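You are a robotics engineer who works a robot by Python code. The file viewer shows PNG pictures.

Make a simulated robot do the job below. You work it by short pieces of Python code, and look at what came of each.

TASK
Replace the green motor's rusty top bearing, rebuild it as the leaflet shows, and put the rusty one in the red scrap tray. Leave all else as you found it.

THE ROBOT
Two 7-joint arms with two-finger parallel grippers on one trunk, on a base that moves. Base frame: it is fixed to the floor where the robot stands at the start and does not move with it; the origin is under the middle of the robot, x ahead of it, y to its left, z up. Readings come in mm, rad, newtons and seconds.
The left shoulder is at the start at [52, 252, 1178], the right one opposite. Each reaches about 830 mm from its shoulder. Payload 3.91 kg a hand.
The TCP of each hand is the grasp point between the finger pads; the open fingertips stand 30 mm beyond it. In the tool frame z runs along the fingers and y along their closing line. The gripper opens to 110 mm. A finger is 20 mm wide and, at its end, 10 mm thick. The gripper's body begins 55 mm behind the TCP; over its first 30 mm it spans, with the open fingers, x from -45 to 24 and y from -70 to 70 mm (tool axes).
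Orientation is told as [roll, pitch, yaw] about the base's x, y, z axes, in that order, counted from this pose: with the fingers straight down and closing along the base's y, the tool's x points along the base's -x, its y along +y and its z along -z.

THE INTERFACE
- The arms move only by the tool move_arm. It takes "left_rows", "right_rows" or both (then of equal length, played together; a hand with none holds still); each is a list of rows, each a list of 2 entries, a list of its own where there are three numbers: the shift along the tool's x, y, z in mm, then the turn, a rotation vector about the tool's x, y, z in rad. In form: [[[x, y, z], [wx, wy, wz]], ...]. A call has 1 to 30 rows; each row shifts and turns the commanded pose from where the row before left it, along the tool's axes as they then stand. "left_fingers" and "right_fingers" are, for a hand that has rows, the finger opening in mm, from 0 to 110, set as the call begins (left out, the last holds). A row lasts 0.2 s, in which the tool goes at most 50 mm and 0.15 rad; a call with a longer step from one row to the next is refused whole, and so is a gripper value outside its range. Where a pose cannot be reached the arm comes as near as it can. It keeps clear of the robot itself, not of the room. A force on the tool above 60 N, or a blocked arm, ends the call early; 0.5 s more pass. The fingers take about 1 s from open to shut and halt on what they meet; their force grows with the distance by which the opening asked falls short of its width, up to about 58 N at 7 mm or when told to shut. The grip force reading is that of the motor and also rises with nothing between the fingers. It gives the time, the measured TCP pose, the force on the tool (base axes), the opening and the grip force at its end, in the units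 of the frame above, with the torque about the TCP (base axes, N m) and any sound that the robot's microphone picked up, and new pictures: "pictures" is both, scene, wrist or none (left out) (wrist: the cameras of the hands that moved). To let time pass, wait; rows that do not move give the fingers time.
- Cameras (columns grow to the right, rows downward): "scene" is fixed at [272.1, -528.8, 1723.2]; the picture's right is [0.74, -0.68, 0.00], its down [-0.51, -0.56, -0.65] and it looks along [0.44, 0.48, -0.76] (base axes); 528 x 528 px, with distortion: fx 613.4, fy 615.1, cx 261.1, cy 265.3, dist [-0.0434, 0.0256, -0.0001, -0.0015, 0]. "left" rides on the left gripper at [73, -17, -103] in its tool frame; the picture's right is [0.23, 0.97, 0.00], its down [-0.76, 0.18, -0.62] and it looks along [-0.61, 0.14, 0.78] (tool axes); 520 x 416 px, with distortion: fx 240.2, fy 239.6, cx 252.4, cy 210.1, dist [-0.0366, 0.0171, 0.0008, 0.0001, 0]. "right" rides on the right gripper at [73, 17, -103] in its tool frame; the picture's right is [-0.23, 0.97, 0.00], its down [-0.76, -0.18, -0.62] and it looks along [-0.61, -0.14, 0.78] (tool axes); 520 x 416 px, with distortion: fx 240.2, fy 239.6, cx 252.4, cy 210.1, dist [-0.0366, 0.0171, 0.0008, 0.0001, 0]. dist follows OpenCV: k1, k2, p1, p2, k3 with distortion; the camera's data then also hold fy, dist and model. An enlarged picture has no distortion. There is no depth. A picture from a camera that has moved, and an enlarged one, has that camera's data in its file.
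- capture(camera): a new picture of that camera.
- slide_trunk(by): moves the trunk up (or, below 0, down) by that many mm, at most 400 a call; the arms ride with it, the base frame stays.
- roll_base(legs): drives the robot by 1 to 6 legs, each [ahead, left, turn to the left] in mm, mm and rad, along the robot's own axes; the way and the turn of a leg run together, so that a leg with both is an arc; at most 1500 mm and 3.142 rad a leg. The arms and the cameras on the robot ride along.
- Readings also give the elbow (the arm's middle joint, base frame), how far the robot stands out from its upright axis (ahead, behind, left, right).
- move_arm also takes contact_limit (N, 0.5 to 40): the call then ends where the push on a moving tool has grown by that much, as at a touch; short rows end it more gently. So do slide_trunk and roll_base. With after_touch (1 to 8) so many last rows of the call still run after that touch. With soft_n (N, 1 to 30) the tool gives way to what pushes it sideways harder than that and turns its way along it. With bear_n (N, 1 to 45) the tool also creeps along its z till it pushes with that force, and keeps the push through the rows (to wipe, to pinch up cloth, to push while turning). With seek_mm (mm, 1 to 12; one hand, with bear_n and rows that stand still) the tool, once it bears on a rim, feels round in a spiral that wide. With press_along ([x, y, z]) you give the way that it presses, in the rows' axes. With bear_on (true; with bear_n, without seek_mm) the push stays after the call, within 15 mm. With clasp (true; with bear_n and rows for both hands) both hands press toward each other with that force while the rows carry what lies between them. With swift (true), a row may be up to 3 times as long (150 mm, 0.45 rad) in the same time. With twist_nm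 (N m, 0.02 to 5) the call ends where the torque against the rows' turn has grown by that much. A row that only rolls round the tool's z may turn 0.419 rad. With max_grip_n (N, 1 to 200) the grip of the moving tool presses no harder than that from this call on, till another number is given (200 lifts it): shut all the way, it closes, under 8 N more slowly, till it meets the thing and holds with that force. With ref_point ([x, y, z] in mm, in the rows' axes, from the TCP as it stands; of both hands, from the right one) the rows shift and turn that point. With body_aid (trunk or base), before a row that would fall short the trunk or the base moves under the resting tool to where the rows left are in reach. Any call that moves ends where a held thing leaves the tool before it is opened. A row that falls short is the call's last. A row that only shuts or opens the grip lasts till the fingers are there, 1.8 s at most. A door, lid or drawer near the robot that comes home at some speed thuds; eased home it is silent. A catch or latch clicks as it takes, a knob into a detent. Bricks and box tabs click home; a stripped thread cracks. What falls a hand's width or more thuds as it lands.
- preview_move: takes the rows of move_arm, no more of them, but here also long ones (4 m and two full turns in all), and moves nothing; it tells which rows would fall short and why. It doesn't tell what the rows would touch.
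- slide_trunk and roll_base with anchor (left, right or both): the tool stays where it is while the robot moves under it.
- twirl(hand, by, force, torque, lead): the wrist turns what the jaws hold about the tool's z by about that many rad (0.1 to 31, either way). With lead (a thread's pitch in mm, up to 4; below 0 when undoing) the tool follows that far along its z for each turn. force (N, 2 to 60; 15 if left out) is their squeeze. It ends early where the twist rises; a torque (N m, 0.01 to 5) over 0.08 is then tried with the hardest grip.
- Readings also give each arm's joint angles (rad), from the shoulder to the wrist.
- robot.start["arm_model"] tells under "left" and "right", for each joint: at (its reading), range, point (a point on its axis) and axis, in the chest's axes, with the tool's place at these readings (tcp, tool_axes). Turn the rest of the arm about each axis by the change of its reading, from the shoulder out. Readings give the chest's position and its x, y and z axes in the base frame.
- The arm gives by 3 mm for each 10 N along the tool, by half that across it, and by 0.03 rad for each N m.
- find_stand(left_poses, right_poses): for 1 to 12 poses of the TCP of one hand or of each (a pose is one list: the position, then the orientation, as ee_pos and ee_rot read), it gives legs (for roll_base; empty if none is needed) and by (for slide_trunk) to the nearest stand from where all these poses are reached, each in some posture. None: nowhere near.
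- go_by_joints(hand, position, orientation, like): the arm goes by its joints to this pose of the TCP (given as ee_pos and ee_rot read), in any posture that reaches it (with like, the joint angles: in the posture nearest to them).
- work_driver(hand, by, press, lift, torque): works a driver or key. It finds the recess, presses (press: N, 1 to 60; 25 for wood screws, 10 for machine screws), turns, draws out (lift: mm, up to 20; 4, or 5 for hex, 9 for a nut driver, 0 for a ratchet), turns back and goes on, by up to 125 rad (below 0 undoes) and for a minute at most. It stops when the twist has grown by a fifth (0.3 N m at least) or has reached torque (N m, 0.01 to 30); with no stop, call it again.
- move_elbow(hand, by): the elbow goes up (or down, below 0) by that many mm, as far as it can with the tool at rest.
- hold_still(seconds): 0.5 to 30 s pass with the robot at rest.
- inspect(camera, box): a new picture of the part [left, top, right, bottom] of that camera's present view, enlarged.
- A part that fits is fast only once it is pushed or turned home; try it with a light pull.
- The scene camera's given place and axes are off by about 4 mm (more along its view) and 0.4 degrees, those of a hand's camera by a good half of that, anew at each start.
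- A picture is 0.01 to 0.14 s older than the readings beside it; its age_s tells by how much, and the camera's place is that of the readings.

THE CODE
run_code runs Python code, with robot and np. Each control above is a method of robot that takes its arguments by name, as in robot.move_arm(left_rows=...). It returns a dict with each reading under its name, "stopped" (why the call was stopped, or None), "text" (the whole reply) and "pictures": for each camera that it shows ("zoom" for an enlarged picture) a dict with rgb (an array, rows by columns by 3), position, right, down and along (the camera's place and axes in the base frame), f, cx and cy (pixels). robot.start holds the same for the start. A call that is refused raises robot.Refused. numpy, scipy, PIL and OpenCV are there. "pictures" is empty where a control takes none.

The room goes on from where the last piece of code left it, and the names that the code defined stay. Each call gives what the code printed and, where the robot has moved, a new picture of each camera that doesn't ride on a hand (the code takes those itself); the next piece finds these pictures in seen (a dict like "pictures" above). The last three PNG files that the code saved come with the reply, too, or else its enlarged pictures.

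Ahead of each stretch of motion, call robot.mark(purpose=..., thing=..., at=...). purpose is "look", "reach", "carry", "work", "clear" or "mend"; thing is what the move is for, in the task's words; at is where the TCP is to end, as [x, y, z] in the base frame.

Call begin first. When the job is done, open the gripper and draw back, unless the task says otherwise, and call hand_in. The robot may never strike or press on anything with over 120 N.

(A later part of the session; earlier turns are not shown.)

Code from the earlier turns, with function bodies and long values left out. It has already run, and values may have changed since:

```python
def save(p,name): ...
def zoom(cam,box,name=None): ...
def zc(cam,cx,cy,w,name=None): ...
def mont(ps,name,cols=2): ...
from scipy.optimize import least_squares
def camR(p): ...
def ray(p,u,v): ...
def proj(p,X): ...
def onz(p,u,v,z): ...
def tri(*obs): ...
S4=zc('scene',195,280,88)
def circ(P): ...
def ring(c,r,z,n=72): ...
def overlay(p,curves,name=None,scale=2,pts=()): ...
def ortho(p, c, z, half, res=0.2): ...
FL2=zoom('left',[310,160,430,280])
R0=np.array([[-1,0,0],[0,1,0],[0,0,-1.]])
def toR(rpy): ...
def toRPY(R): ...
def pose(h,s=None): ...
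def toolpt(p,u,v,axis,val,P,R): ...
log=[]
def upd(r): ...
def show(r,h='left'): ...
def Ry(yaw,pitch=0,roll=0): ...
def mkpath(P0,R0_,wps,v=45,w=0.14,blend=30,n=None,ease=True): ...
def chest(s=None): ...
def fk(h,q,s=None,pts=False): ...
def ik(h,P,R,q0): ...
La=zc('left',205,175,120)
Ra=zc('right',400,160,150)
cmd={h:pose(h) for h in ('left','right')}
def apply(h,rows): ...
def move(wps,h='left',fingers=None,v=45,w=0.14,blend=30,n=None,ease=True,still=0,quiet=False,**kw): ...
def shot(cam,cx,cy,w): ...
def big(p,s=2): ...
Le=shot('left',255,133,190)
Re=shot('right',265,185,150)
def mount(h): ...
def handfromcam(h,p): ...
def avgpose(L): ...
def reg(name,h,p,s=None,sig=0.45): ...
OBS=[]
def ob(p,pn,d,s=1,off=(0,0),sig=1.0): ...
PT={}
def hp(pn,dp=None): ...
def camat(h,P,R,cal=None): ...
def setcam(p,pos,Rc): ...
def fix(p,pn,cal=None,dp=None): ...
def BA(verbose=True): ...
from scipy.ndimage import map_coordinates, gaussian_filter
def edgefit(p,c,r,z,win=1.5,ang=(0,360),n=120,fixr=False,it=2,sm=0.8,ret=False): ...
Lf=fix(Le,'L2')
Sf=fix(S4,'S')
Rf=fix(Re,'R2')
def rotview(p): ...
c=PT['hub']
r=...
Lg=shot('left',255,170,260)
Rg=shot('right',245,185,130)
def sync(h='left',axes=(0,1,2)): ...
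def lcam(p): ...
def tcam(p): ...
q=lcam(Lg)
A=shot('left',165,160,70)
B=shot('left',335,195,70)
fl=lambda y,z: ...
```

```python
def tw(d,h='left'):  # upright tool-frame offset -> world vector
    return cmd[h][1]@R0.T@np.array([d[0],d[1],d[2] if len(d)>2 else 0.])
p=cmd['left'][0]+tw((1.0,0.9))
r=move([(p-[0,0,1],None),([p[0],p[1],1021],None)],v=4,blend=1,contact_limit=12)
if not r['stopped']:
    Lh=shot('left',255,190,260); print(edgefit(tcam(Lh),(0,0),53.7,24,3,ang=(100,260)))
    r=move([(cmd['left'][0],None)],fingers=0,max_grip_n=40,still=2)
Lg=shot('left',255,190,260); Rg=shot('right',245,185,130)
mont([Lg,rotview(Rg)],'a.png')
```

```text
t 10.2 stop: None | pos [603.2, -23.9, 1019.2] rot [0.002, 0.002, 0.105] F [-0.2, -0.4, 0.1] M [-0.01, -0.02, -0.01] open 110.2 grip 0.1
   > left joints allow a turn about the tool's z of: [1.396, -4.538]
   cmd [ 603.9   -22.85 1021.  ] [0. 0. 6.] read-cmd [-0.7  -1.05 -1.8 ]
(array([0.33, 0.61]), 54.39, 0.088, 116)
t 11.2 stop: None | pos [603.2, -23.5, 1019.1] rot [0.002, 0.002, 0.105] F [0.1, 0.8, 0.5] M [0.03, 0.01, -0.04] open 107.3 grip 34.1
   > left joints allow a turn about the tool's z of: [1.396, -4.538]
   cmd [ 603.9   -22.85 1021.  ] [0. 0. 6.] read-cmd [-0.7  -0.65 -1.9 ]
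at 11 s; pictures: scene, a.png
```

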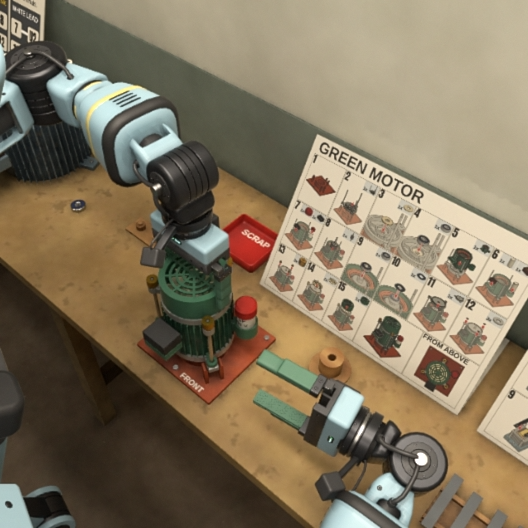

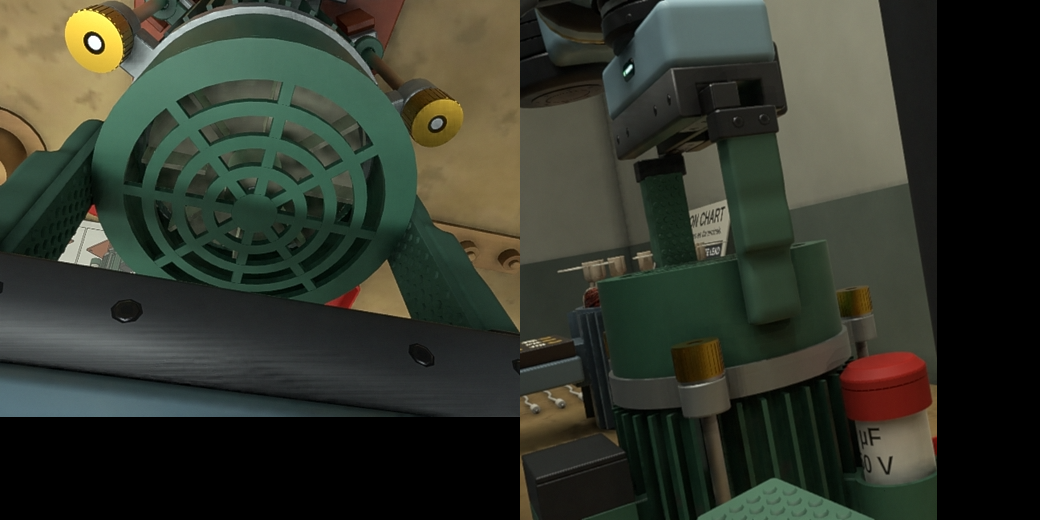

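```python
def meas(h='left'):
    p=robot.capture(camera=h)['pictures'][h]; return avgpose([handfromcam(h,p),pose(h)])
def resync(k=0.7,h='left',axes=(0,1,2)):
    m=meas(h)[0]; p=cmd[h][0].copy()
    for a in axes: p[a]+=k*(m[a]-p[a])
    cmd[h]=(p,cmd[h][1]); print('   resync',m,'->',p)
resync()
COWL_ON=cmd['left'][0].copy(); print(edgefit(tcam(Lg),(0,0),53.7,26,3,ang=(100,260)))
Lcowl=Lg
robot.mark(purpose='work',thing='fan cowl of the green motor',at=(COWL_ON+[0,0,48]).tolist())
r=move([(COWL_ON+[0,0,48],None)],v=6,contact_limit=25)
Lg=shot('left',255,190,260); Rg=shot('right',245,185,130); Sg=shot('scene',195,285,100)
mont([Lg,rotview(Rg),Sg],'a.png')
```

```text
resync [ 604.24  -24.09 1019.21] -> [ 604.14  -23.72 1019.75]
(array([-0.98, -0.06]), 53.44, 0.091, 116)
t 13.8 stop: None | pos [605.2, -21.8, 1067.5] rot [0.002, 0.002, 0.105] F [0.2, 1.1, -1.0] M [0.0, 0.02, 0.0] open 107.3 grip 34.1
   > left joints allow a turn about the tool's z of: [1.396, -5.061]
   > heard: pop
   cmd [ 604.14  -23.72 1067.75] [0. 0. 6.] read-cmd [ 1.06  1.92 -0.25]
at 14 s; pictures: scene, a.png
```

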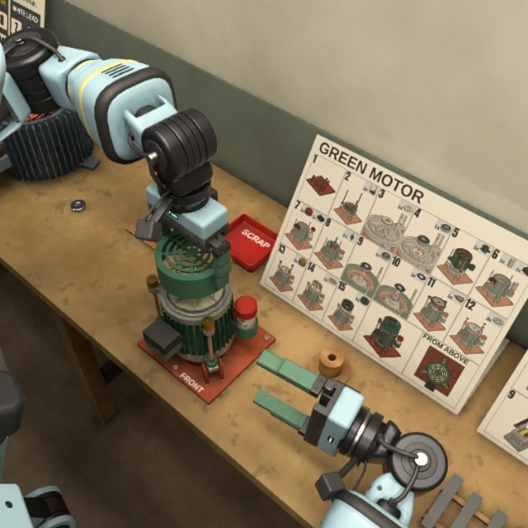

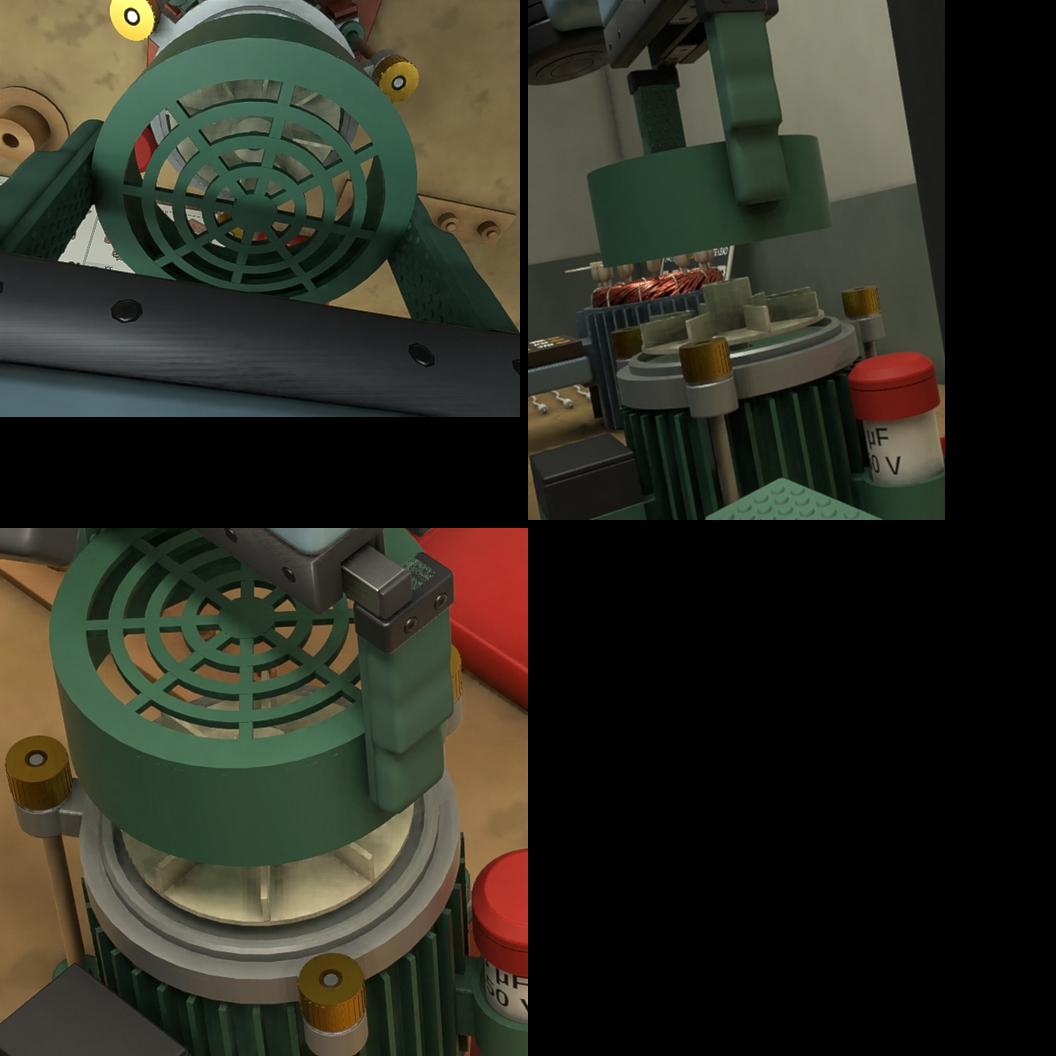

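```python
wps=[([570,150,1060],None),([510,372,930],None),([510,372,878],None)]
pv=robot.preview_move(left_rows=mkpath(*cmd['left'],wps+[([510,372,855],None)]))['text'];print(pv)
if 'short' not in pv:
    robot.mark(purpose='carry',thing='fan cowl of the green motor',at=[510,372,863])
    r=move(wps,blend=60)
    Lg=shot('left',255,150,300)
    r=move([([510,372,852],None)],v=3,ease=False,contact_limit=4)
    sync(axes=(2,))
    Lg2=shot('left',255,150,300); Rg=shot('right',225,190,90); Sg=shot('scene',195,295,100)
    mont([Lg,Lg2,rotview(Rg),Sg],'a.png')
```

```text
every row is in reach
t 16.7 stop: None | pos [510.7, 371.1, 873.9] rot [-0.001, 0.002, 0.106] F [0.7, 0.2, -1.0] M [0.02, -0.03, 0.03] open 107.3 grip 34.4
   > left joints allow a turn about the tool's z of: [0.698, -5.236]
   cmd [510. 372. 878.] [0. 0. 6.] read-cmd [ 0.7 -0.9 -4.1]
t 18.4 stop: stopped in row 6 (left hand): the force on the tool changed by as much as was asked; the commanded pose now lies on the row's line, as far along as the tool got | pos [511.1, 373.7, 866.8] rot [0.002, 0.001, 0.106] F [0.2, 0.6, -0.1] M [0.08, 0.03, 0.0] open 107.3 grip 34.9
   > left joints allow a turn about the tool's z of: [0.698, -5.236]
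   > stopped in row 6 (left hand): the force on the tool changed by as much as was asked; the commanded pose now lies on the row's line, as far along as the tool got
   cmd [510. 372. 852.] [0. 0. 6.] read-cmd [ 1.1  1.7 14.8]
at 18 s; pictures: scene, a.png
```

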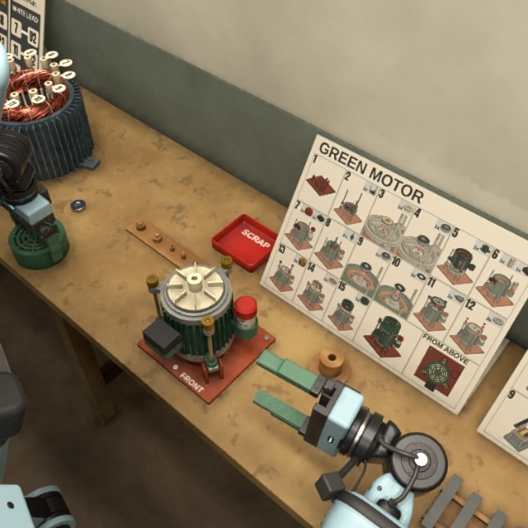

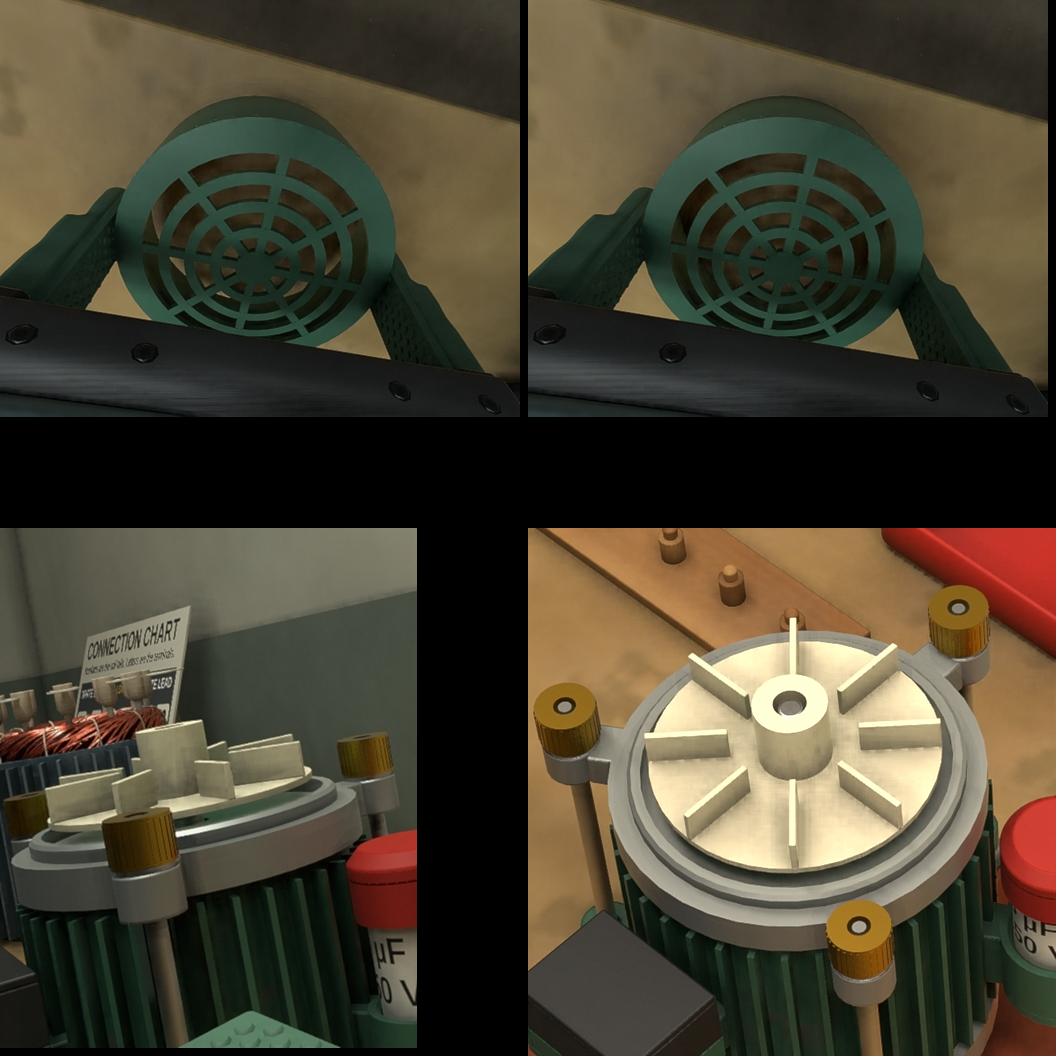

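```python
for r in log: print(r['time_s'],r['chest position'],r['chest axes'][0],r['right_ee_pos'],r['left_ee_pos'],fk('left',r['left_joint angles'],r)[0])
def rcam(p):
    P,R=hp('R2'); return setcam(p,*camat('right',P,R))
def scam(p): return fix(p,'S')
Sq=scam(Sg); Rq=rcam(Rg)
ob(Sg,'S',dict(nL=(566,706),nB=(958,608),nR=(860,926),p2=(730,570)),off=(528,528))
for z in (1000,1002,1004,1006): print(z,edgefit(Sq,onz(Sq,789-528,702-528,z),11,z,1.5))
AX=np.array([603.6,-24.1])
mont([rotview(overlay(Rq,[ring(AX,11,1003),ring(AX,43,992),ring(AX,43,982),ring(AX,50,978),ring(AX,56,975),ring(PT['nR'],9,987)]))],'a.png',1)
overlay(Sq,[ring(AX,11,1003),ring(AX,43,992),ring(AX,43,982),ring(AX,50,978),ring(AX,56,975),ring(PT['nR'],9,987)],'b.png')
```

```text
2.0 [180.0, -22.2, 1184.7] [0.9065, -0.1823, -0.3809] [386.4, -193.8, 1225.7] [436.6, 56.4, 1224.3] [ 437.85   56.48 1223.97]
5.5 [181.1, -20.9, 1186.6] [0.9062, -0.1823, -0.3815] [558.6, -253.6, 1023.6] [601.3, -23.7, 1084.3] [ 601.44  -22.48 1086.58]
8.2 [181.0, -20.8, 1186.6] [0.9062, -0.1824, -0.3815] [558.5, -253.4, 1023.8] [602.5, -24.1, 1042.4] [ 602.73  -23.68 1043.1 ]
10.2 [181.1, -20.9, 1186.6] [0.9062, -0.1823, -0.3816] [558.6, -253.5, 1023.8] [603.2, -23.9, 1019.2] [ 604.96  -22.39 1020.65]
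11.2 [181.1, -20.9, 1186.6] [0.9062, -0.1823, -0.3816] [558.6, -253.5, 1023.7] [603.2, -23.5, 1019.1] [ 604.92  -21.66 1019.99]
13.8 [181.2, -20.8, 1186.6] [0.9061, -0.1823, -0.3816] [558.6, -253.4, 1023.7] [605.2, -21.8, 1067.5] [ 605.61  -21.97 1068.92]
16.7 [181.5, -20.9, 1184.6] [0.9044, -0.1819, -0.3859] [558.6, -253.4, 1023.9] [510.7, 371.1, 873.9] [511.12 371.86 874.24]
18.4 [181.5, -21.1, 1184.5] [0.9044, -0.182, -0.386] [558.6, -253.5, 1023.7] [511.1, 373.7, 866.8] [511.45 373.82 866.28]
1000 (array([606.06, -20.43]), 11.13, 0.004, 118)
1002 (array([605.12, -21.84]), 11.1, 0.006, 118)
1004 (array([604.2 , -23.26]), 11.06, 0.003, 118)
1006 (array([603.27, -24.68]), 11.03, 0.004, 118)
at 18 s; pictures: a.png, b.png
```

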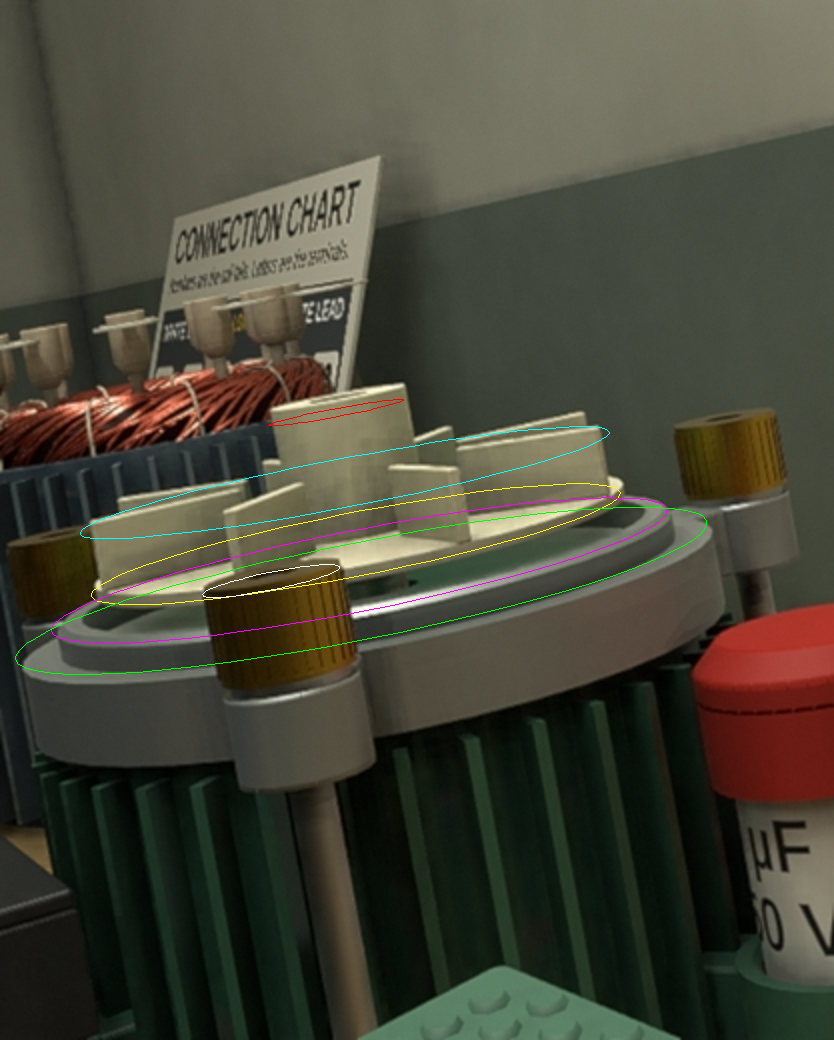

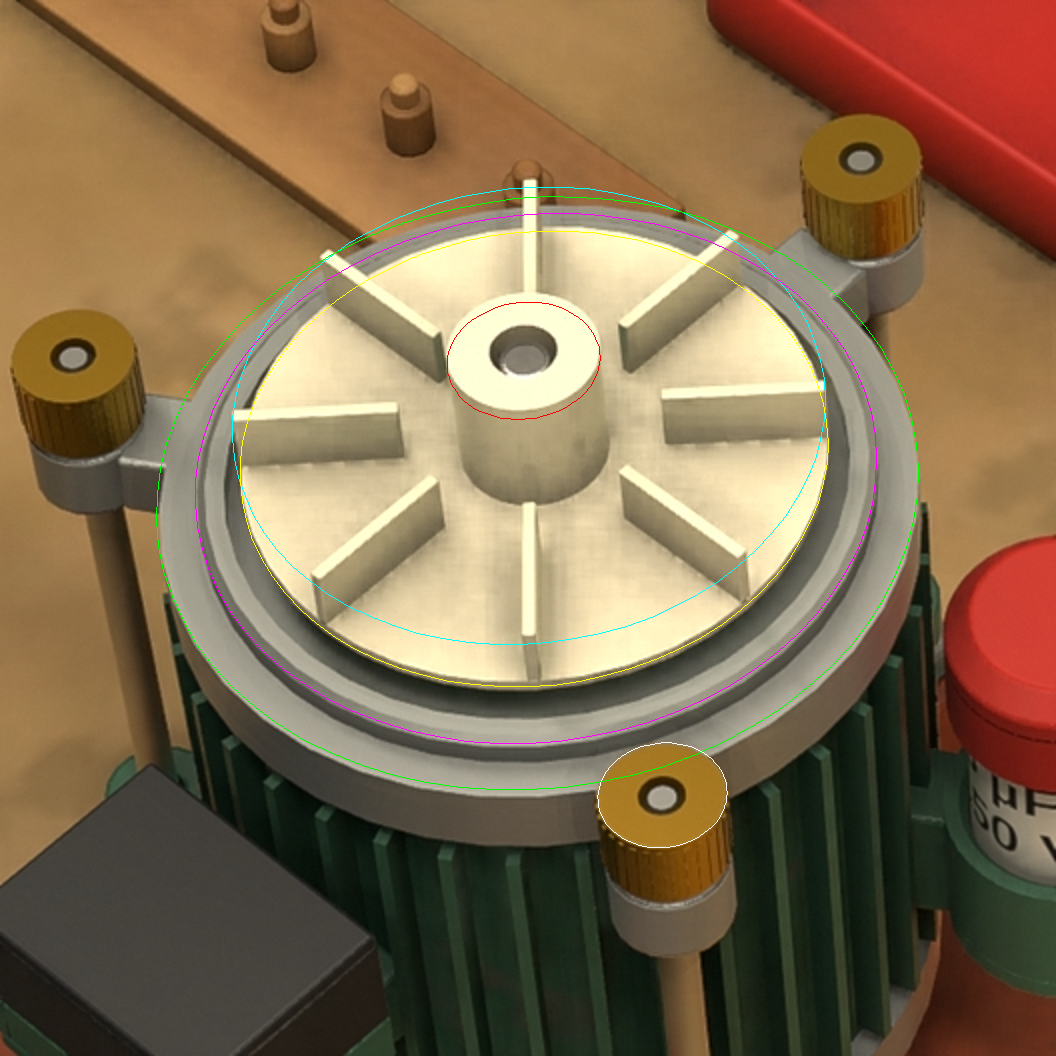

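```python
resync(1.0); COWL_OFF=cmd['left'][0].copy()
robot.mark(purpose='clear',thing='fan cowl of the green motor',at=(COWL_OFF+[0,0,35]).tolist())
def grip(f,h='left',**kw):
    r=upd(robot.move_arm(**{h+'_rows':[[[0,0,0],[0,0,0]]],h+'_fingers':f},**kw)); show(r,h); return r
grip(110)
move([(COWL_OFF+[0,0,36],None)],v=12)
robot.mark(purpose='reach',thing='fan of the green motor',at=[603.6,-24,1025])
r=move([([525,330,990],None),([590,60,1075],None),([603.6,-24,1070],None),([603.6,-24,1046],None)],fingers=40,blend=50)
Lg=shot('left',255,160,170); Rg=shot('right',245,190,90)
print(edgefit(tcam(Lg),(0,0),11,-11,3), lcam(Lg)['hand'][0])
mont([Lg,rotview(Rg)],'a.png')
```

```text
resync [511.61 372.71 865.42] -> [511.61 372.71 865.42]
t 18.7 stop: None | pos [511.4, 370.7, 865.8] rot [0.002, 0.001, 0.106] F [0.0, -1.6, 0.2] M [0.04, -0.02, -0.02] open 110.1 grip 0.1
   > left joints allow a turn about the tool's z of: [0.698, -5.236]
t 20.0 stop: None | pos [509.7, 372.8, 900.7] rot [0.002, 0.001, 0.106] F [0.4, -0.4, 0.5] M [0.01, 0.0, -0.02] open 110.1 grip 0.1
   > left joints allow a turn about the tool's z of: [0.698, -5.236]
   cmd [511.61 372.71 901.42] [0. 0. 6.] read-cmd [-1.91  0.09 -0.72]
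t 23.2 stop: None | pos [600.4, -23.0, 1048.7] rot [-0.001, -0.004, 0.106] F [-0.5, 0.5, -0.2] M [-0.01, -0.02, -0.02] open 40.2 grip 0.0
   > left joints allow a turn about the tool's z of: [1.571, -4.538]
   cmd [ 603.6  -24.  1046. ] [0. 0. 6.] read-cmd [-3.2  1.   2.7]
(array([ 0.86, -0.26]), 10.77, 0.002, 114) [ 601.55  -23.36 1048.24]
at 23 s; pictures: scene, a.png
```

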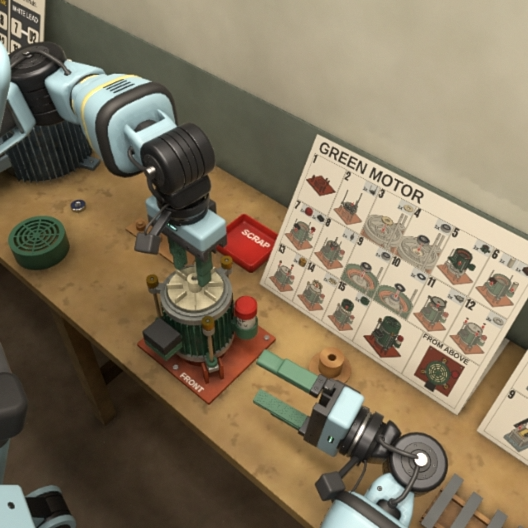

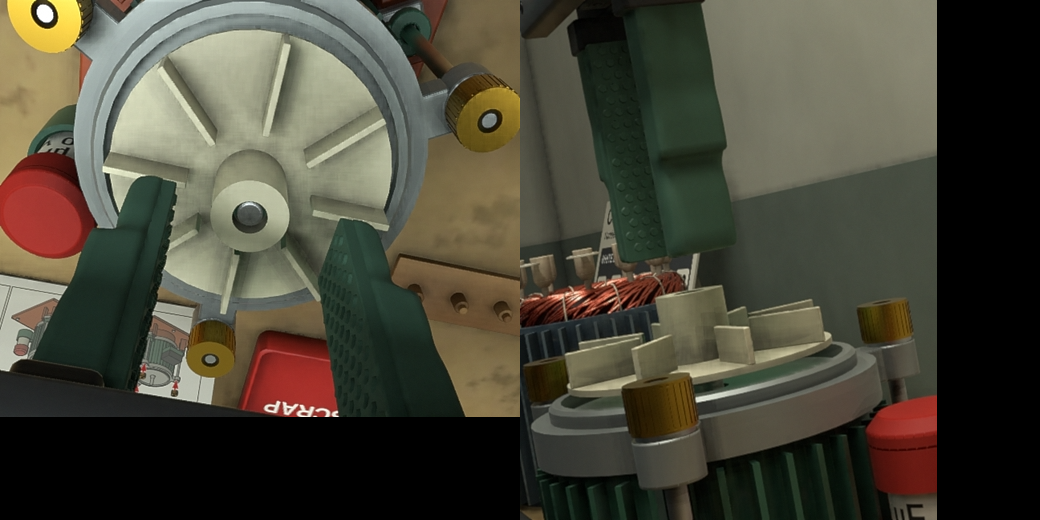

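```python
def autoob(p,pn,name,X,r,win=1.2,sig=0.5,**kw):
    q=fix(p,pn); X=np.array(X,float); c,rr,e,n=edgefit(q,X,r,X[2],win,**kw); u,v=proj(q,[c[0],c[1],X[2]])[0]
    print(pn,name,c,rr,e,n)
    if e<0.12 and n>40: OBS.append((p,pn,name,u,v,sig))
reg('L3','left',Lg); Lg2=shot('left',255,150,260)
OBS[:]=[o for o in OBS if o[2] not in('nL','nR','nB','hub')]
nB0=onz(Sq,958-528,608-528,987)
for p,pn,ns in ((Sg,'S','LRB'),(La,'L1','LR'),(Le,'L2','LR'),(Lg2,'L3','LRB'),(Ra,'R1','L')):
    for k in ns: autoob(p,pn,'n'+k,nB0 if k=='B' else PT['n'+k],9,1.8)
for p,pn in ((S4,'S'),(La,'L1'),(Le,'L2')): autoob(p,pn,'hub',PT['hub'],53.7,2)
autoob(Sg,'S','fan',[603.6,-24.1,1005.2],11); autoob(Lg,'L3','fan',[603.6,-24.1,1005.2],11)
ob(Lg,'L3',dict(p1=(416,298),p2=(463,307),p3=(508,316)),sig=1.5)
ob(Rg,'R2',{},1)
# side view: right and rear nut top centres (upright 2x picture from before)
BA()
```

```text
S nL [562.42  32.58] 8.98 0.005 106
S nR [576.08 -87.48] 9.0 0.06 119
S nB [673.63 -15.93] 9.02 0.059 118
L1 nL [562.89  32.14] 9.03 0.058 114
L1 nR [576.94 -88.62] 9.03 0.051 119
L2 nL [562.49  32.09] 8.94 0.064 119
L2 nR [576.21 -87.8 ] 9.05 0.004 120
L3 nL [562.37  32.86] 8.99 0.058 120
L3 nR [576.17 -87.38] 9.06 0.004 120
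L3 nB [673.65 -15.4 ] 8.97 0.059 118
R1 nL [562.99  32.98] 9.01 0.056 115
S hub [603.6  -24.14] 53.83 0.062 116
L1 hub [603.98 -24.01] 53.89 0.069 113
L2 hub [603.52 -23.96] 53.46 0.065 115
S fan [603.64 -24.11] 11.05 0.002 117
L3 fan [603.66 -23.23] 10.94 0.037 114
left [-1.11  1.56  0.79] [-2.6   1.41 -1.57]
right [-2.39 -0.94 -0.63] [ 2.29 -1.84  3.08]
S [ 2.2  -1.76 -1.84] [ 0.61  2.65 -2.69]
fin [ 9.66 55.38 29.87]
FL [520.78  55.4  822.07]; FR [ 540.32 -118.43  822.65]; boltBL [677.41  61.05 831.12]; boltF [539.78 -31.42 830.39]; brg [629.62 427.43 828.25]; fan [ 604.03  -23.37 1004.24]; hub [ 603.84  -23.62 1014.78]; nB [673.6  -15.7  986.67]; nL [562.33  32.61 987.21]; nR [576.   -87.57 986.95]; p1 [708.49 128.21 833.69]; p2 [704.06 158.94 837.77]; p3 [700.66 191.38 837.25]; 
big res [('R1', 'FL', [-0.7, -1.9]), ('L2', '@L2:b', [-2.0, 0.7]), ('R2', '@L2:a', [-0.1, 2.3])] rms 0.594887271580525
at 23 s; pictures: 115_zoom.png
```

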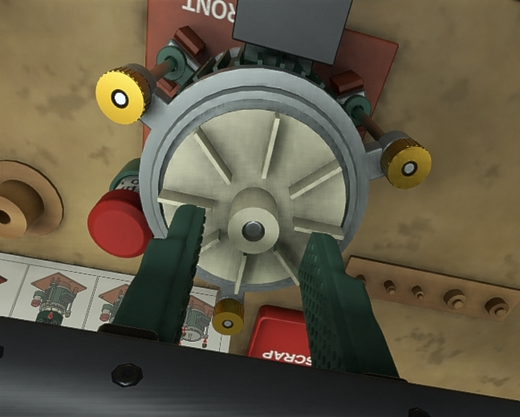

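```python
AX=np.mean([PT['n'+k][:2] for k in 'LRB'],0); print(AX,hp('L3')[0])
cmd['left']=(hp('L3')[0].copy(),cmd['left'][1])
r=move([([*AX,1034],None),([*AX,1026],None)],v=8,fingers=32)
r=grip(0,max_grip_n=45)
Lfan=shot('left',255,160,120); Rg=shot('right',245,190,90)
print(edgefit(tcam(Lfan),(0,0),11,9,2,ang=(120,240)), lcam(Lfan)['hand'][0])
mont([Lfan,rotview(Rg)],'a.png')
```

```text
[603.98 -23.55] [ 601.51  -23.67 1048.2 ]
t 24.5 stop: None | pos [605.1, -23.1, 1024.3] rot [-0.001, -0.004, 0.106] F [0.6, 0.6, 0.8] M [0.02, -0.03, 0.0] open 32.2 grip 0.5
   > left joints allow a turn about the tool's z of: [1.396, -4.887]
   cmd [ 603.98  -23.55 1026.  ] [0. 0. 6.] read-cmd [ 1.12  0.45 -1.7 ]
t 25.3 stop: None | pos [604.7, -22.9, 1024.4] rot [-0.001, -0.002, 0.103] F [0.4, -0.2, -0.2] M [0.0, -0.02, 0.01] open 21.0 grip 39.7
   > left joints allow a turn about the tool's z of: [1.396, -4.887]
(array([-0.39,  0.15]), 11.05, 0.0, 120) [ 604.61  -24.02 1024.91]
at 25 s; pictures: scene, a.png
```

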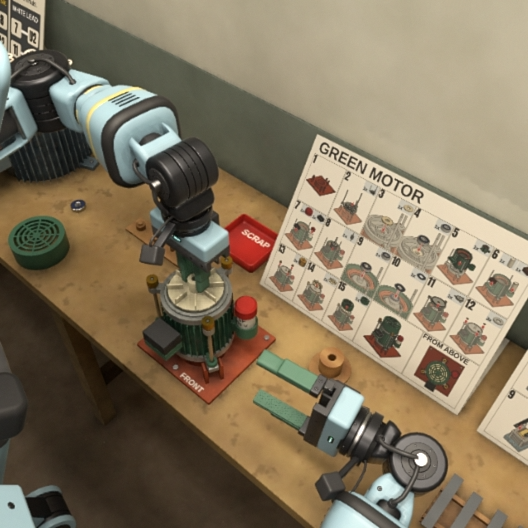

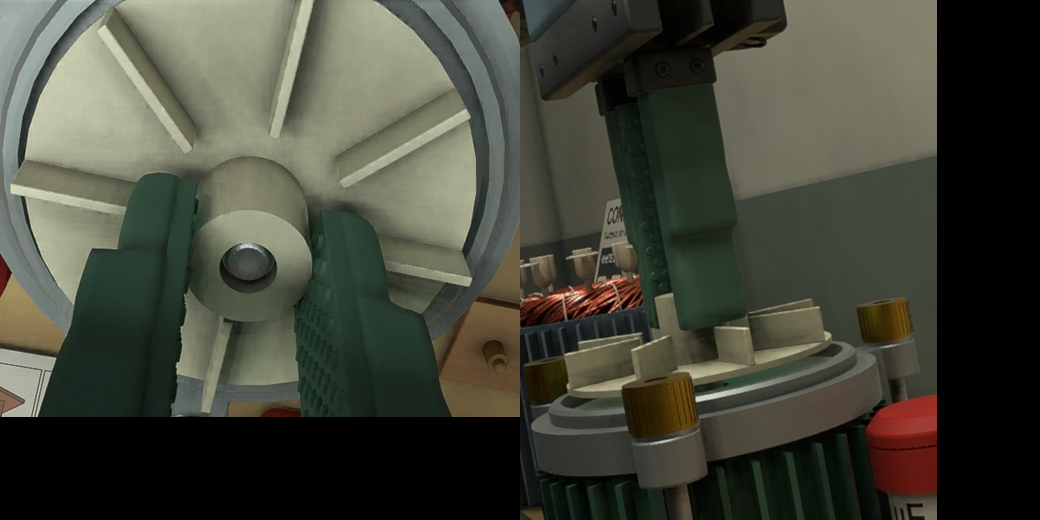

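```python
FAN_ON=lcam(Lfan)['hand'][0].copy(); cmd['left']=(FAN_ON.copy(),cmd['left'][1])
robot.mark(purpose='work',thing='fan of the green motor',at=(FAN_ON+[0,0,36]).tolist())
r=move([(FAN_ON+[0,0,36],None)],v=5,contact_limit=30)
Lg=shot('left',255,160,120); Rg=shot('right',245,190,90)
print(edgefit(tcam(Lg),(0,0),11,9,2,ang=(120,240)), lcam(Lg)['hand'][0])
mont([Lg,rotview(Rg)],'a.png')
```

```text
t 27.8 stop: None | pos [605.0, -24.3, 1061.8] rot [-0.001, 0.0, 0.103] F [0.3, 0.7, -0.5] M [-0.01, -0.02, 0.02] open 21.0 grip 39.9
   > left joints allow a turn about the tool's z of: [1.396, -4.538]
   > heard: pop
   cmd [ 604.61  -24.02 1060.91] [0. 0. 6.] read-cmd [ 0.39 -0.28  0.89]
(array([-0.41,  0.16]), 11.04, 0.002, 120) [ 605.66  -25.02 1061.77]
at 28 s; pictures: scene, a.png
```

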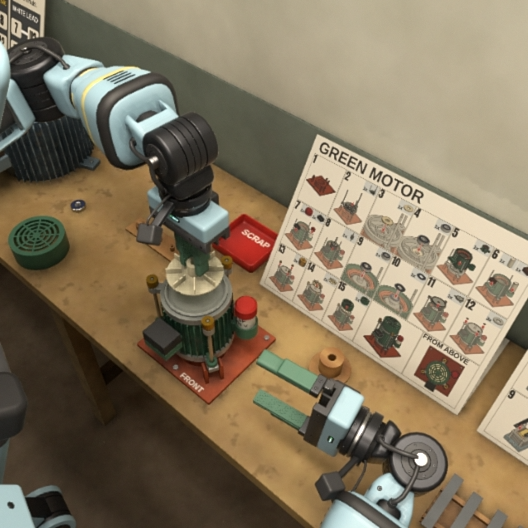

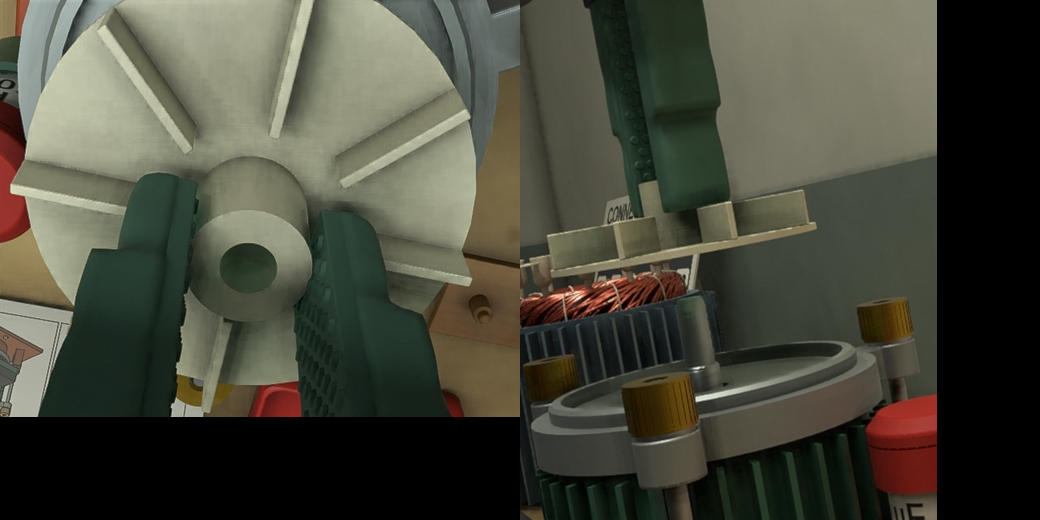

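```python
robot.mark(purpose='carry',thing='fan of the green motor',at=[600,285,865])
r=move([([602,130,1058],None),([600,285,930],None),([600,285,877],None)],blend=60)
r=move([([600,285,855],None)],v=3,ease=False,contact_limit=4)
sync(axes=(2,)); resync(1.0); FAN_OFF=cmd['left'][0].copy()
Lg=shot('left',255,170,260); Sg=shot('scene',195,300,100); Rg=shot('right',225,190,90)
mont([Lg,Sg],'a.png'); Sshield=Sg; Rshield=Rg
mont([zc('right',210,167,24),zc('right',231,222,24)],'b.png')
```

```text
t 30.5 stop: None | pos [599.7, 281.9, 874.9] rot [-0.001, -0.002, 0.103] F [0.4, 0.3, -1.0] M [-0.02, -0.02, 0.02] open 20.8 grip 39.6
   > left joints allow a turn about the tool's z of: [0.873, -5.061]
   cmd [600. 285. 877.] [0. 0. 6.] read-cmd [-0.3 -3.1 -2.1]
t 32.3 stop: stopped in row 7 (left hand): the force on the tool changed by as much as was asked; the commanded pose now lies on the row's line, as far along as the tool got | pos [601.0, 284.3, 863.5] rot [-0.001, 0.0, 0.103] F [-1.2, 1.1, 0.1] M [-0.08, 0.01, 0.0] open 20.8 grip 39.6
   > left joints allow a turn about the tool's z of: [0.873, -5.061]
   > stopped in row 7 (left hand): the force on the tool changed by as much as was asked; the commanded pose now lies on the row's line, as far along as the tool got
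   cmd [600. 285. 855.] [0. 0. 6.] read-cmd [ 1.  -0.7  8.5]
   resync [600.93 283.87 862.95] -> [600.93 283.87 862.95]
at 32 s; pictures: scene, a.png, b.png
```

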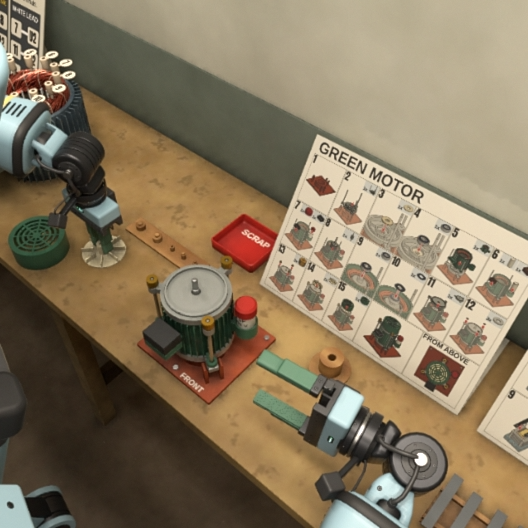

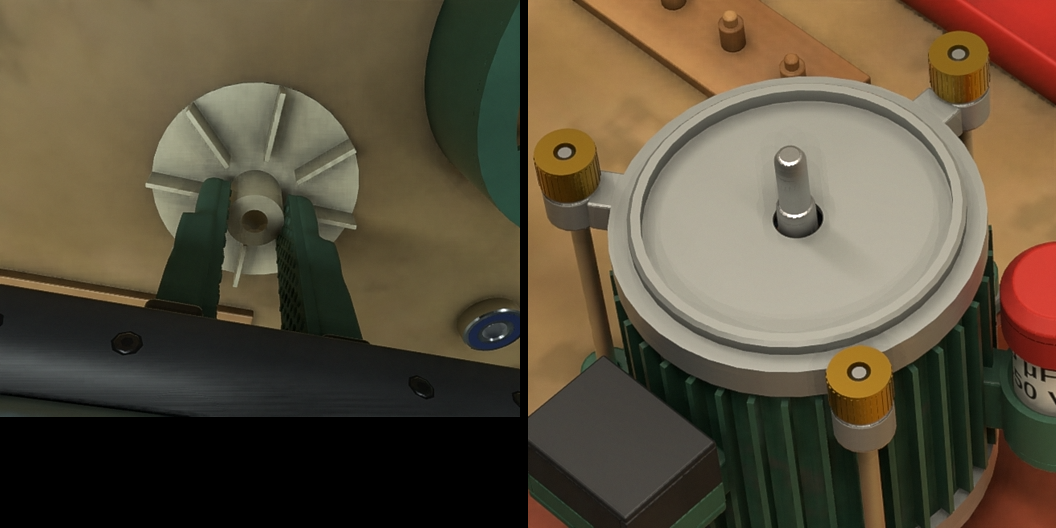

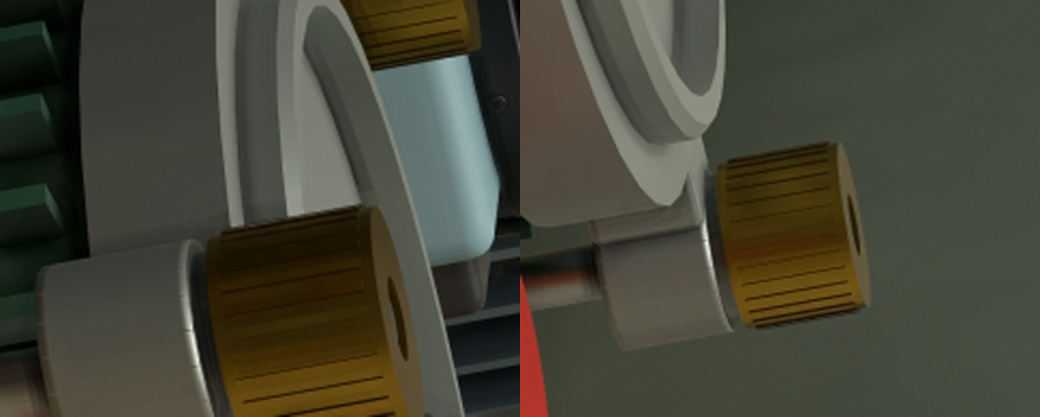

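```python
robot.mark(purpose='clear',thing='fan of the green motor',at=(FAN_OFF+[0,0,30]).tolist())
grip(32)
NL,NR,NB=[PT['n'+k].copy() for k in 'LRB']
robot.mark(purpose='reach',thing='left thumb nut',at=[*NL[:2],1010])
r=move([(FAN_OFF+[0,0,50],None),([570,110,1050],None),([*NL[:2],1050],None),([*NL[:2],1026],None)],blend=40)
def offs(p,X,r,win=2.5,**kw):
    # circle of known radius near world point X, measured in the upright fingertip frame; height from its size
    q=lcam(p);P,R=q['hand']; x=R0@(R.T@(np.array(X)-P))-[0,0,-30]
    t=tcam(p); c,rr,e,n=edgefit(t,x,r,x[2],win,**kw); o=t['position']; X1=np.array([*c,x[2]]); X2=o+(X1-o)*r/rr
    print('   expect',x,'seen',X1,'r',rr,'by size',X2,e,n,'hand',P,np.degrees(toRPY(R))); return X1,X2
Lg=shot('left',255,160,110); Rg=shot('right',235,180,70)
offs(Lg,NL,9)
mont([Lg,rotview(Rg)],'a.png')
```

```text
t 32.8 stop: None | pos [601.0, 285.3, 864.3] rot [-0.001, 0.0, 0.103] F [-0.7, -0.2, 0.3] M [-0.02, 0.02, 0.02] open 31.4 grip 0.1
   > left joints allow a turn about the tool's z of: [0.873, -5.061]
t 35.4 stop: None | pos [561.3, 31.8, 1027.8] rot [-0.001, 0.0, 0.104] F [-0.4, -0.3, 0.0] M [-0.02, 0.03, 0.0] open 31.4 grip 0.1
   > left joints allow a turn about the tool's z of: [1.571, -4.363]
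   cmd [ 562.33   32.61 1026.  ] [0. 0. 6.] read-cmd [-1.03 -0.81  1.8 ]
   expect [  0.88   1.02 -10.69] seen [  0.36   1.12 -10.69] r 9.0 by size [  0.36   1.12 -10.69] 0.023 118 hand [ 561.6    31.57 1027.91] [-0.08  0.06  6.02]
at 35 s; pictures: scene, a.png
```

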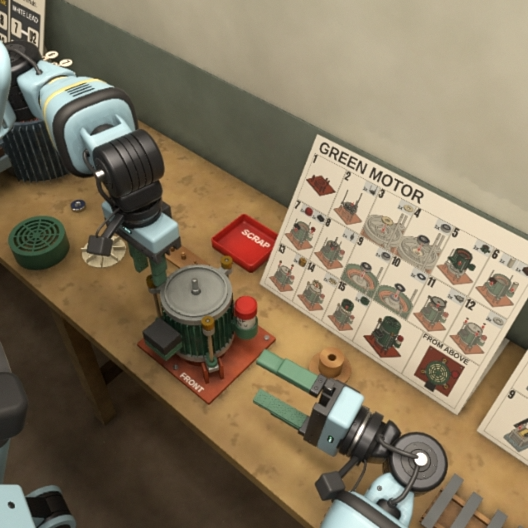

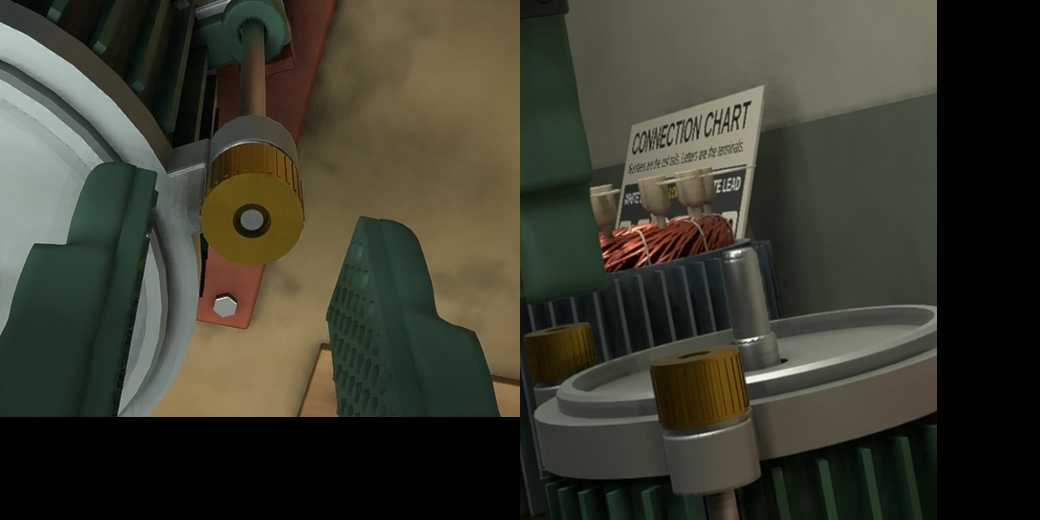

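```python
def rel(d,**kw): return move([(cmd['left'][0]+tw(d),None)],**kw)
r=rel((0.3,0.9,-17),v=6,fingers=26)
Lg=shot('left',255,160,110); Rg=shot('right',222,150,60)
offs(Lg,NL,9,ang=(120,240))
mont([Lg,rotview(Rg)],'a.png')
```

```text
t 36.7 stop: None | pos [561.6, 35.7, 1008.8] rot [-0.001, 0.0, 0.103] F [-0.7, -0.4, -0.3] M [0.0, 0.01, -0.02] open 25.8 grip 0.1
   > left joints allow a turn about the tool's z of: [1.571, -4.363]
   cmd [ 562.53   33.54 1009.  ] [0. 0. 6.] read-cmd [-0.93  2.16 -0.2 ]
   expect [-0.25 -2.69  8.35] seen [-0.64 -2.06  8.35] r 9.63 by size [-5.3  -2.94 16.45] 0.102 118 hand [ 562.31   35.36 1008.86] [-0.1   0.05  6.01]
at 37 s; pictures: scene, a.png
```

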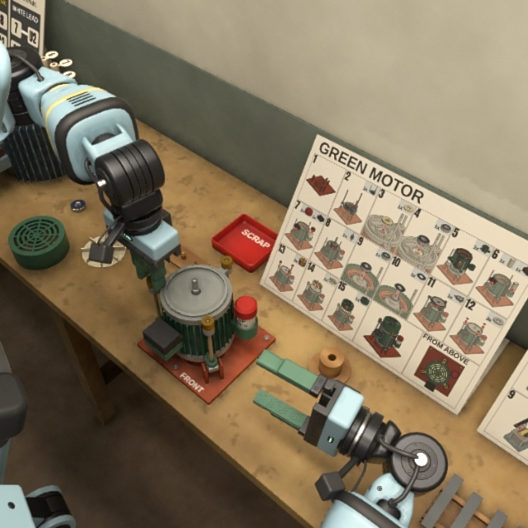

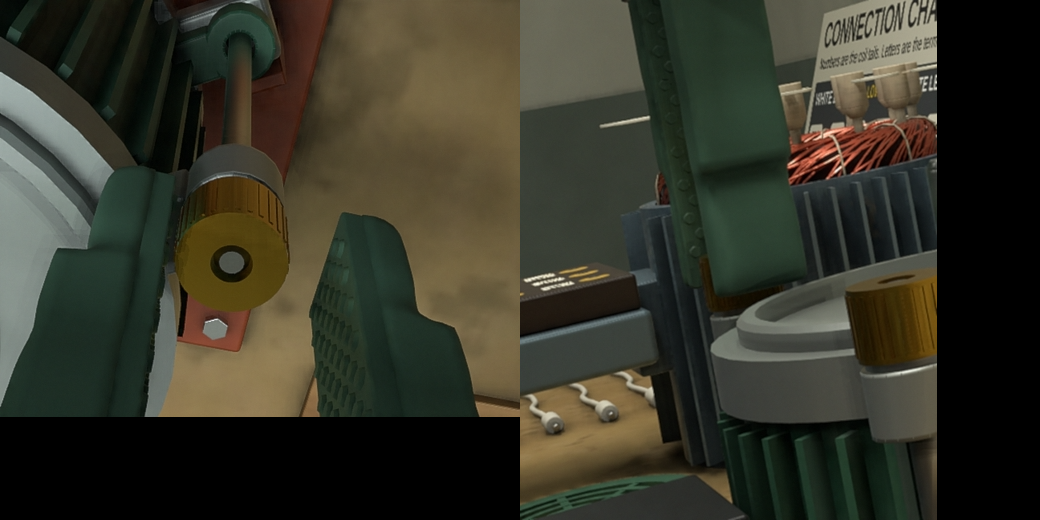

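```python
offs(Lg,NL,9,win=1.2)
r=rel((-0.3,-2.5,1.0),n=2,still=1)
Lg=shot('left',255,160,110); Rg=shot('right',222,150,60)
offs(Lg,NL,9,win=1.5)
mont([Lg,rotview(Rg)],'a.png')
```

```text
expect [-0.25 -2.69  8.35] seen [-1.25 -2.53  8.35] r 8.93 by size [-0.7  -2.43  7.37] 0.059 115 hand [ 562.31   35.36 1008.86] [-0.1   0.05  6.01]
t 37.4 stop: None | pos [564.1, 32.4, 1010.8] rot [-0.001, 0.0, 0.103] F [0.8, -0.3, 0.2] M [0.0, 0.01, -0.01] open 25.8 grip 0.0
   > left joints allow a turn about the tool's z of: [1.571, -4.363]
   cmd [ 562.5    31.02 1010.  ] [0. 0. 6.] read-cmd [1.6  1.38 0.8 ]
   expect [-2.15  1.09  6.27] seen [-0.89  0.86  6.27] r 8.99 by size [-0.82  0.88  6.13] 0.049 114 hand [ 564.57   31.79 1010.94] [-0.09 -0.01  5.98]
at 37 s; pictures: scene, a.png
```

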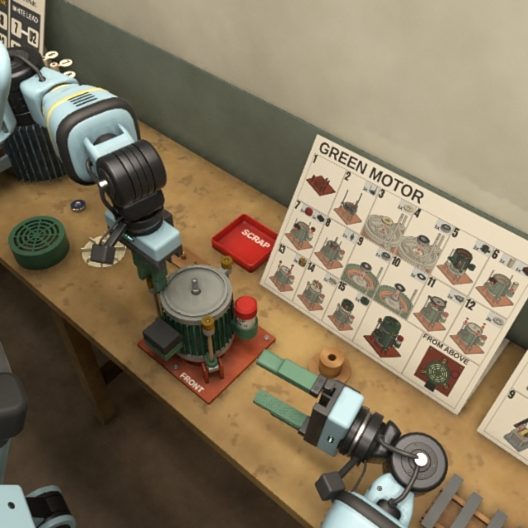

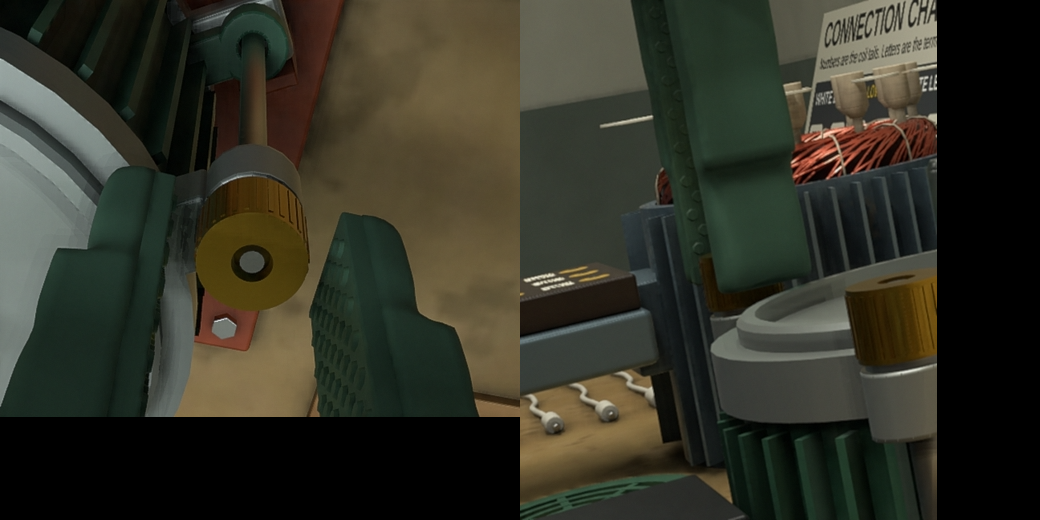

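```python
robot.mark(purpose='work',thing='left thumb nut',at=[*NL[:2],1020])
r=upd(robot.twirl(hand='left',by=-31,force=20,lead=-1.0)); show(r)
Lg=shot('left',255,160,110); Rg=shot('right',228,150,60)
mont([Lg,rotview(Rg)],'a.png')
```

```text
t 108.8 stop: None | pos [562.8, 33.9, 1013.3] rot [-0.002, 0.009, -2.145] F [-0.1, 0.8, 0.2] M [-0.01, 0.0, -0.02] open 27.9 grip 0.0
   > fingers rolled: -19.722
   > strokes: 7
at 109 s; pictures: scene, a.png
```

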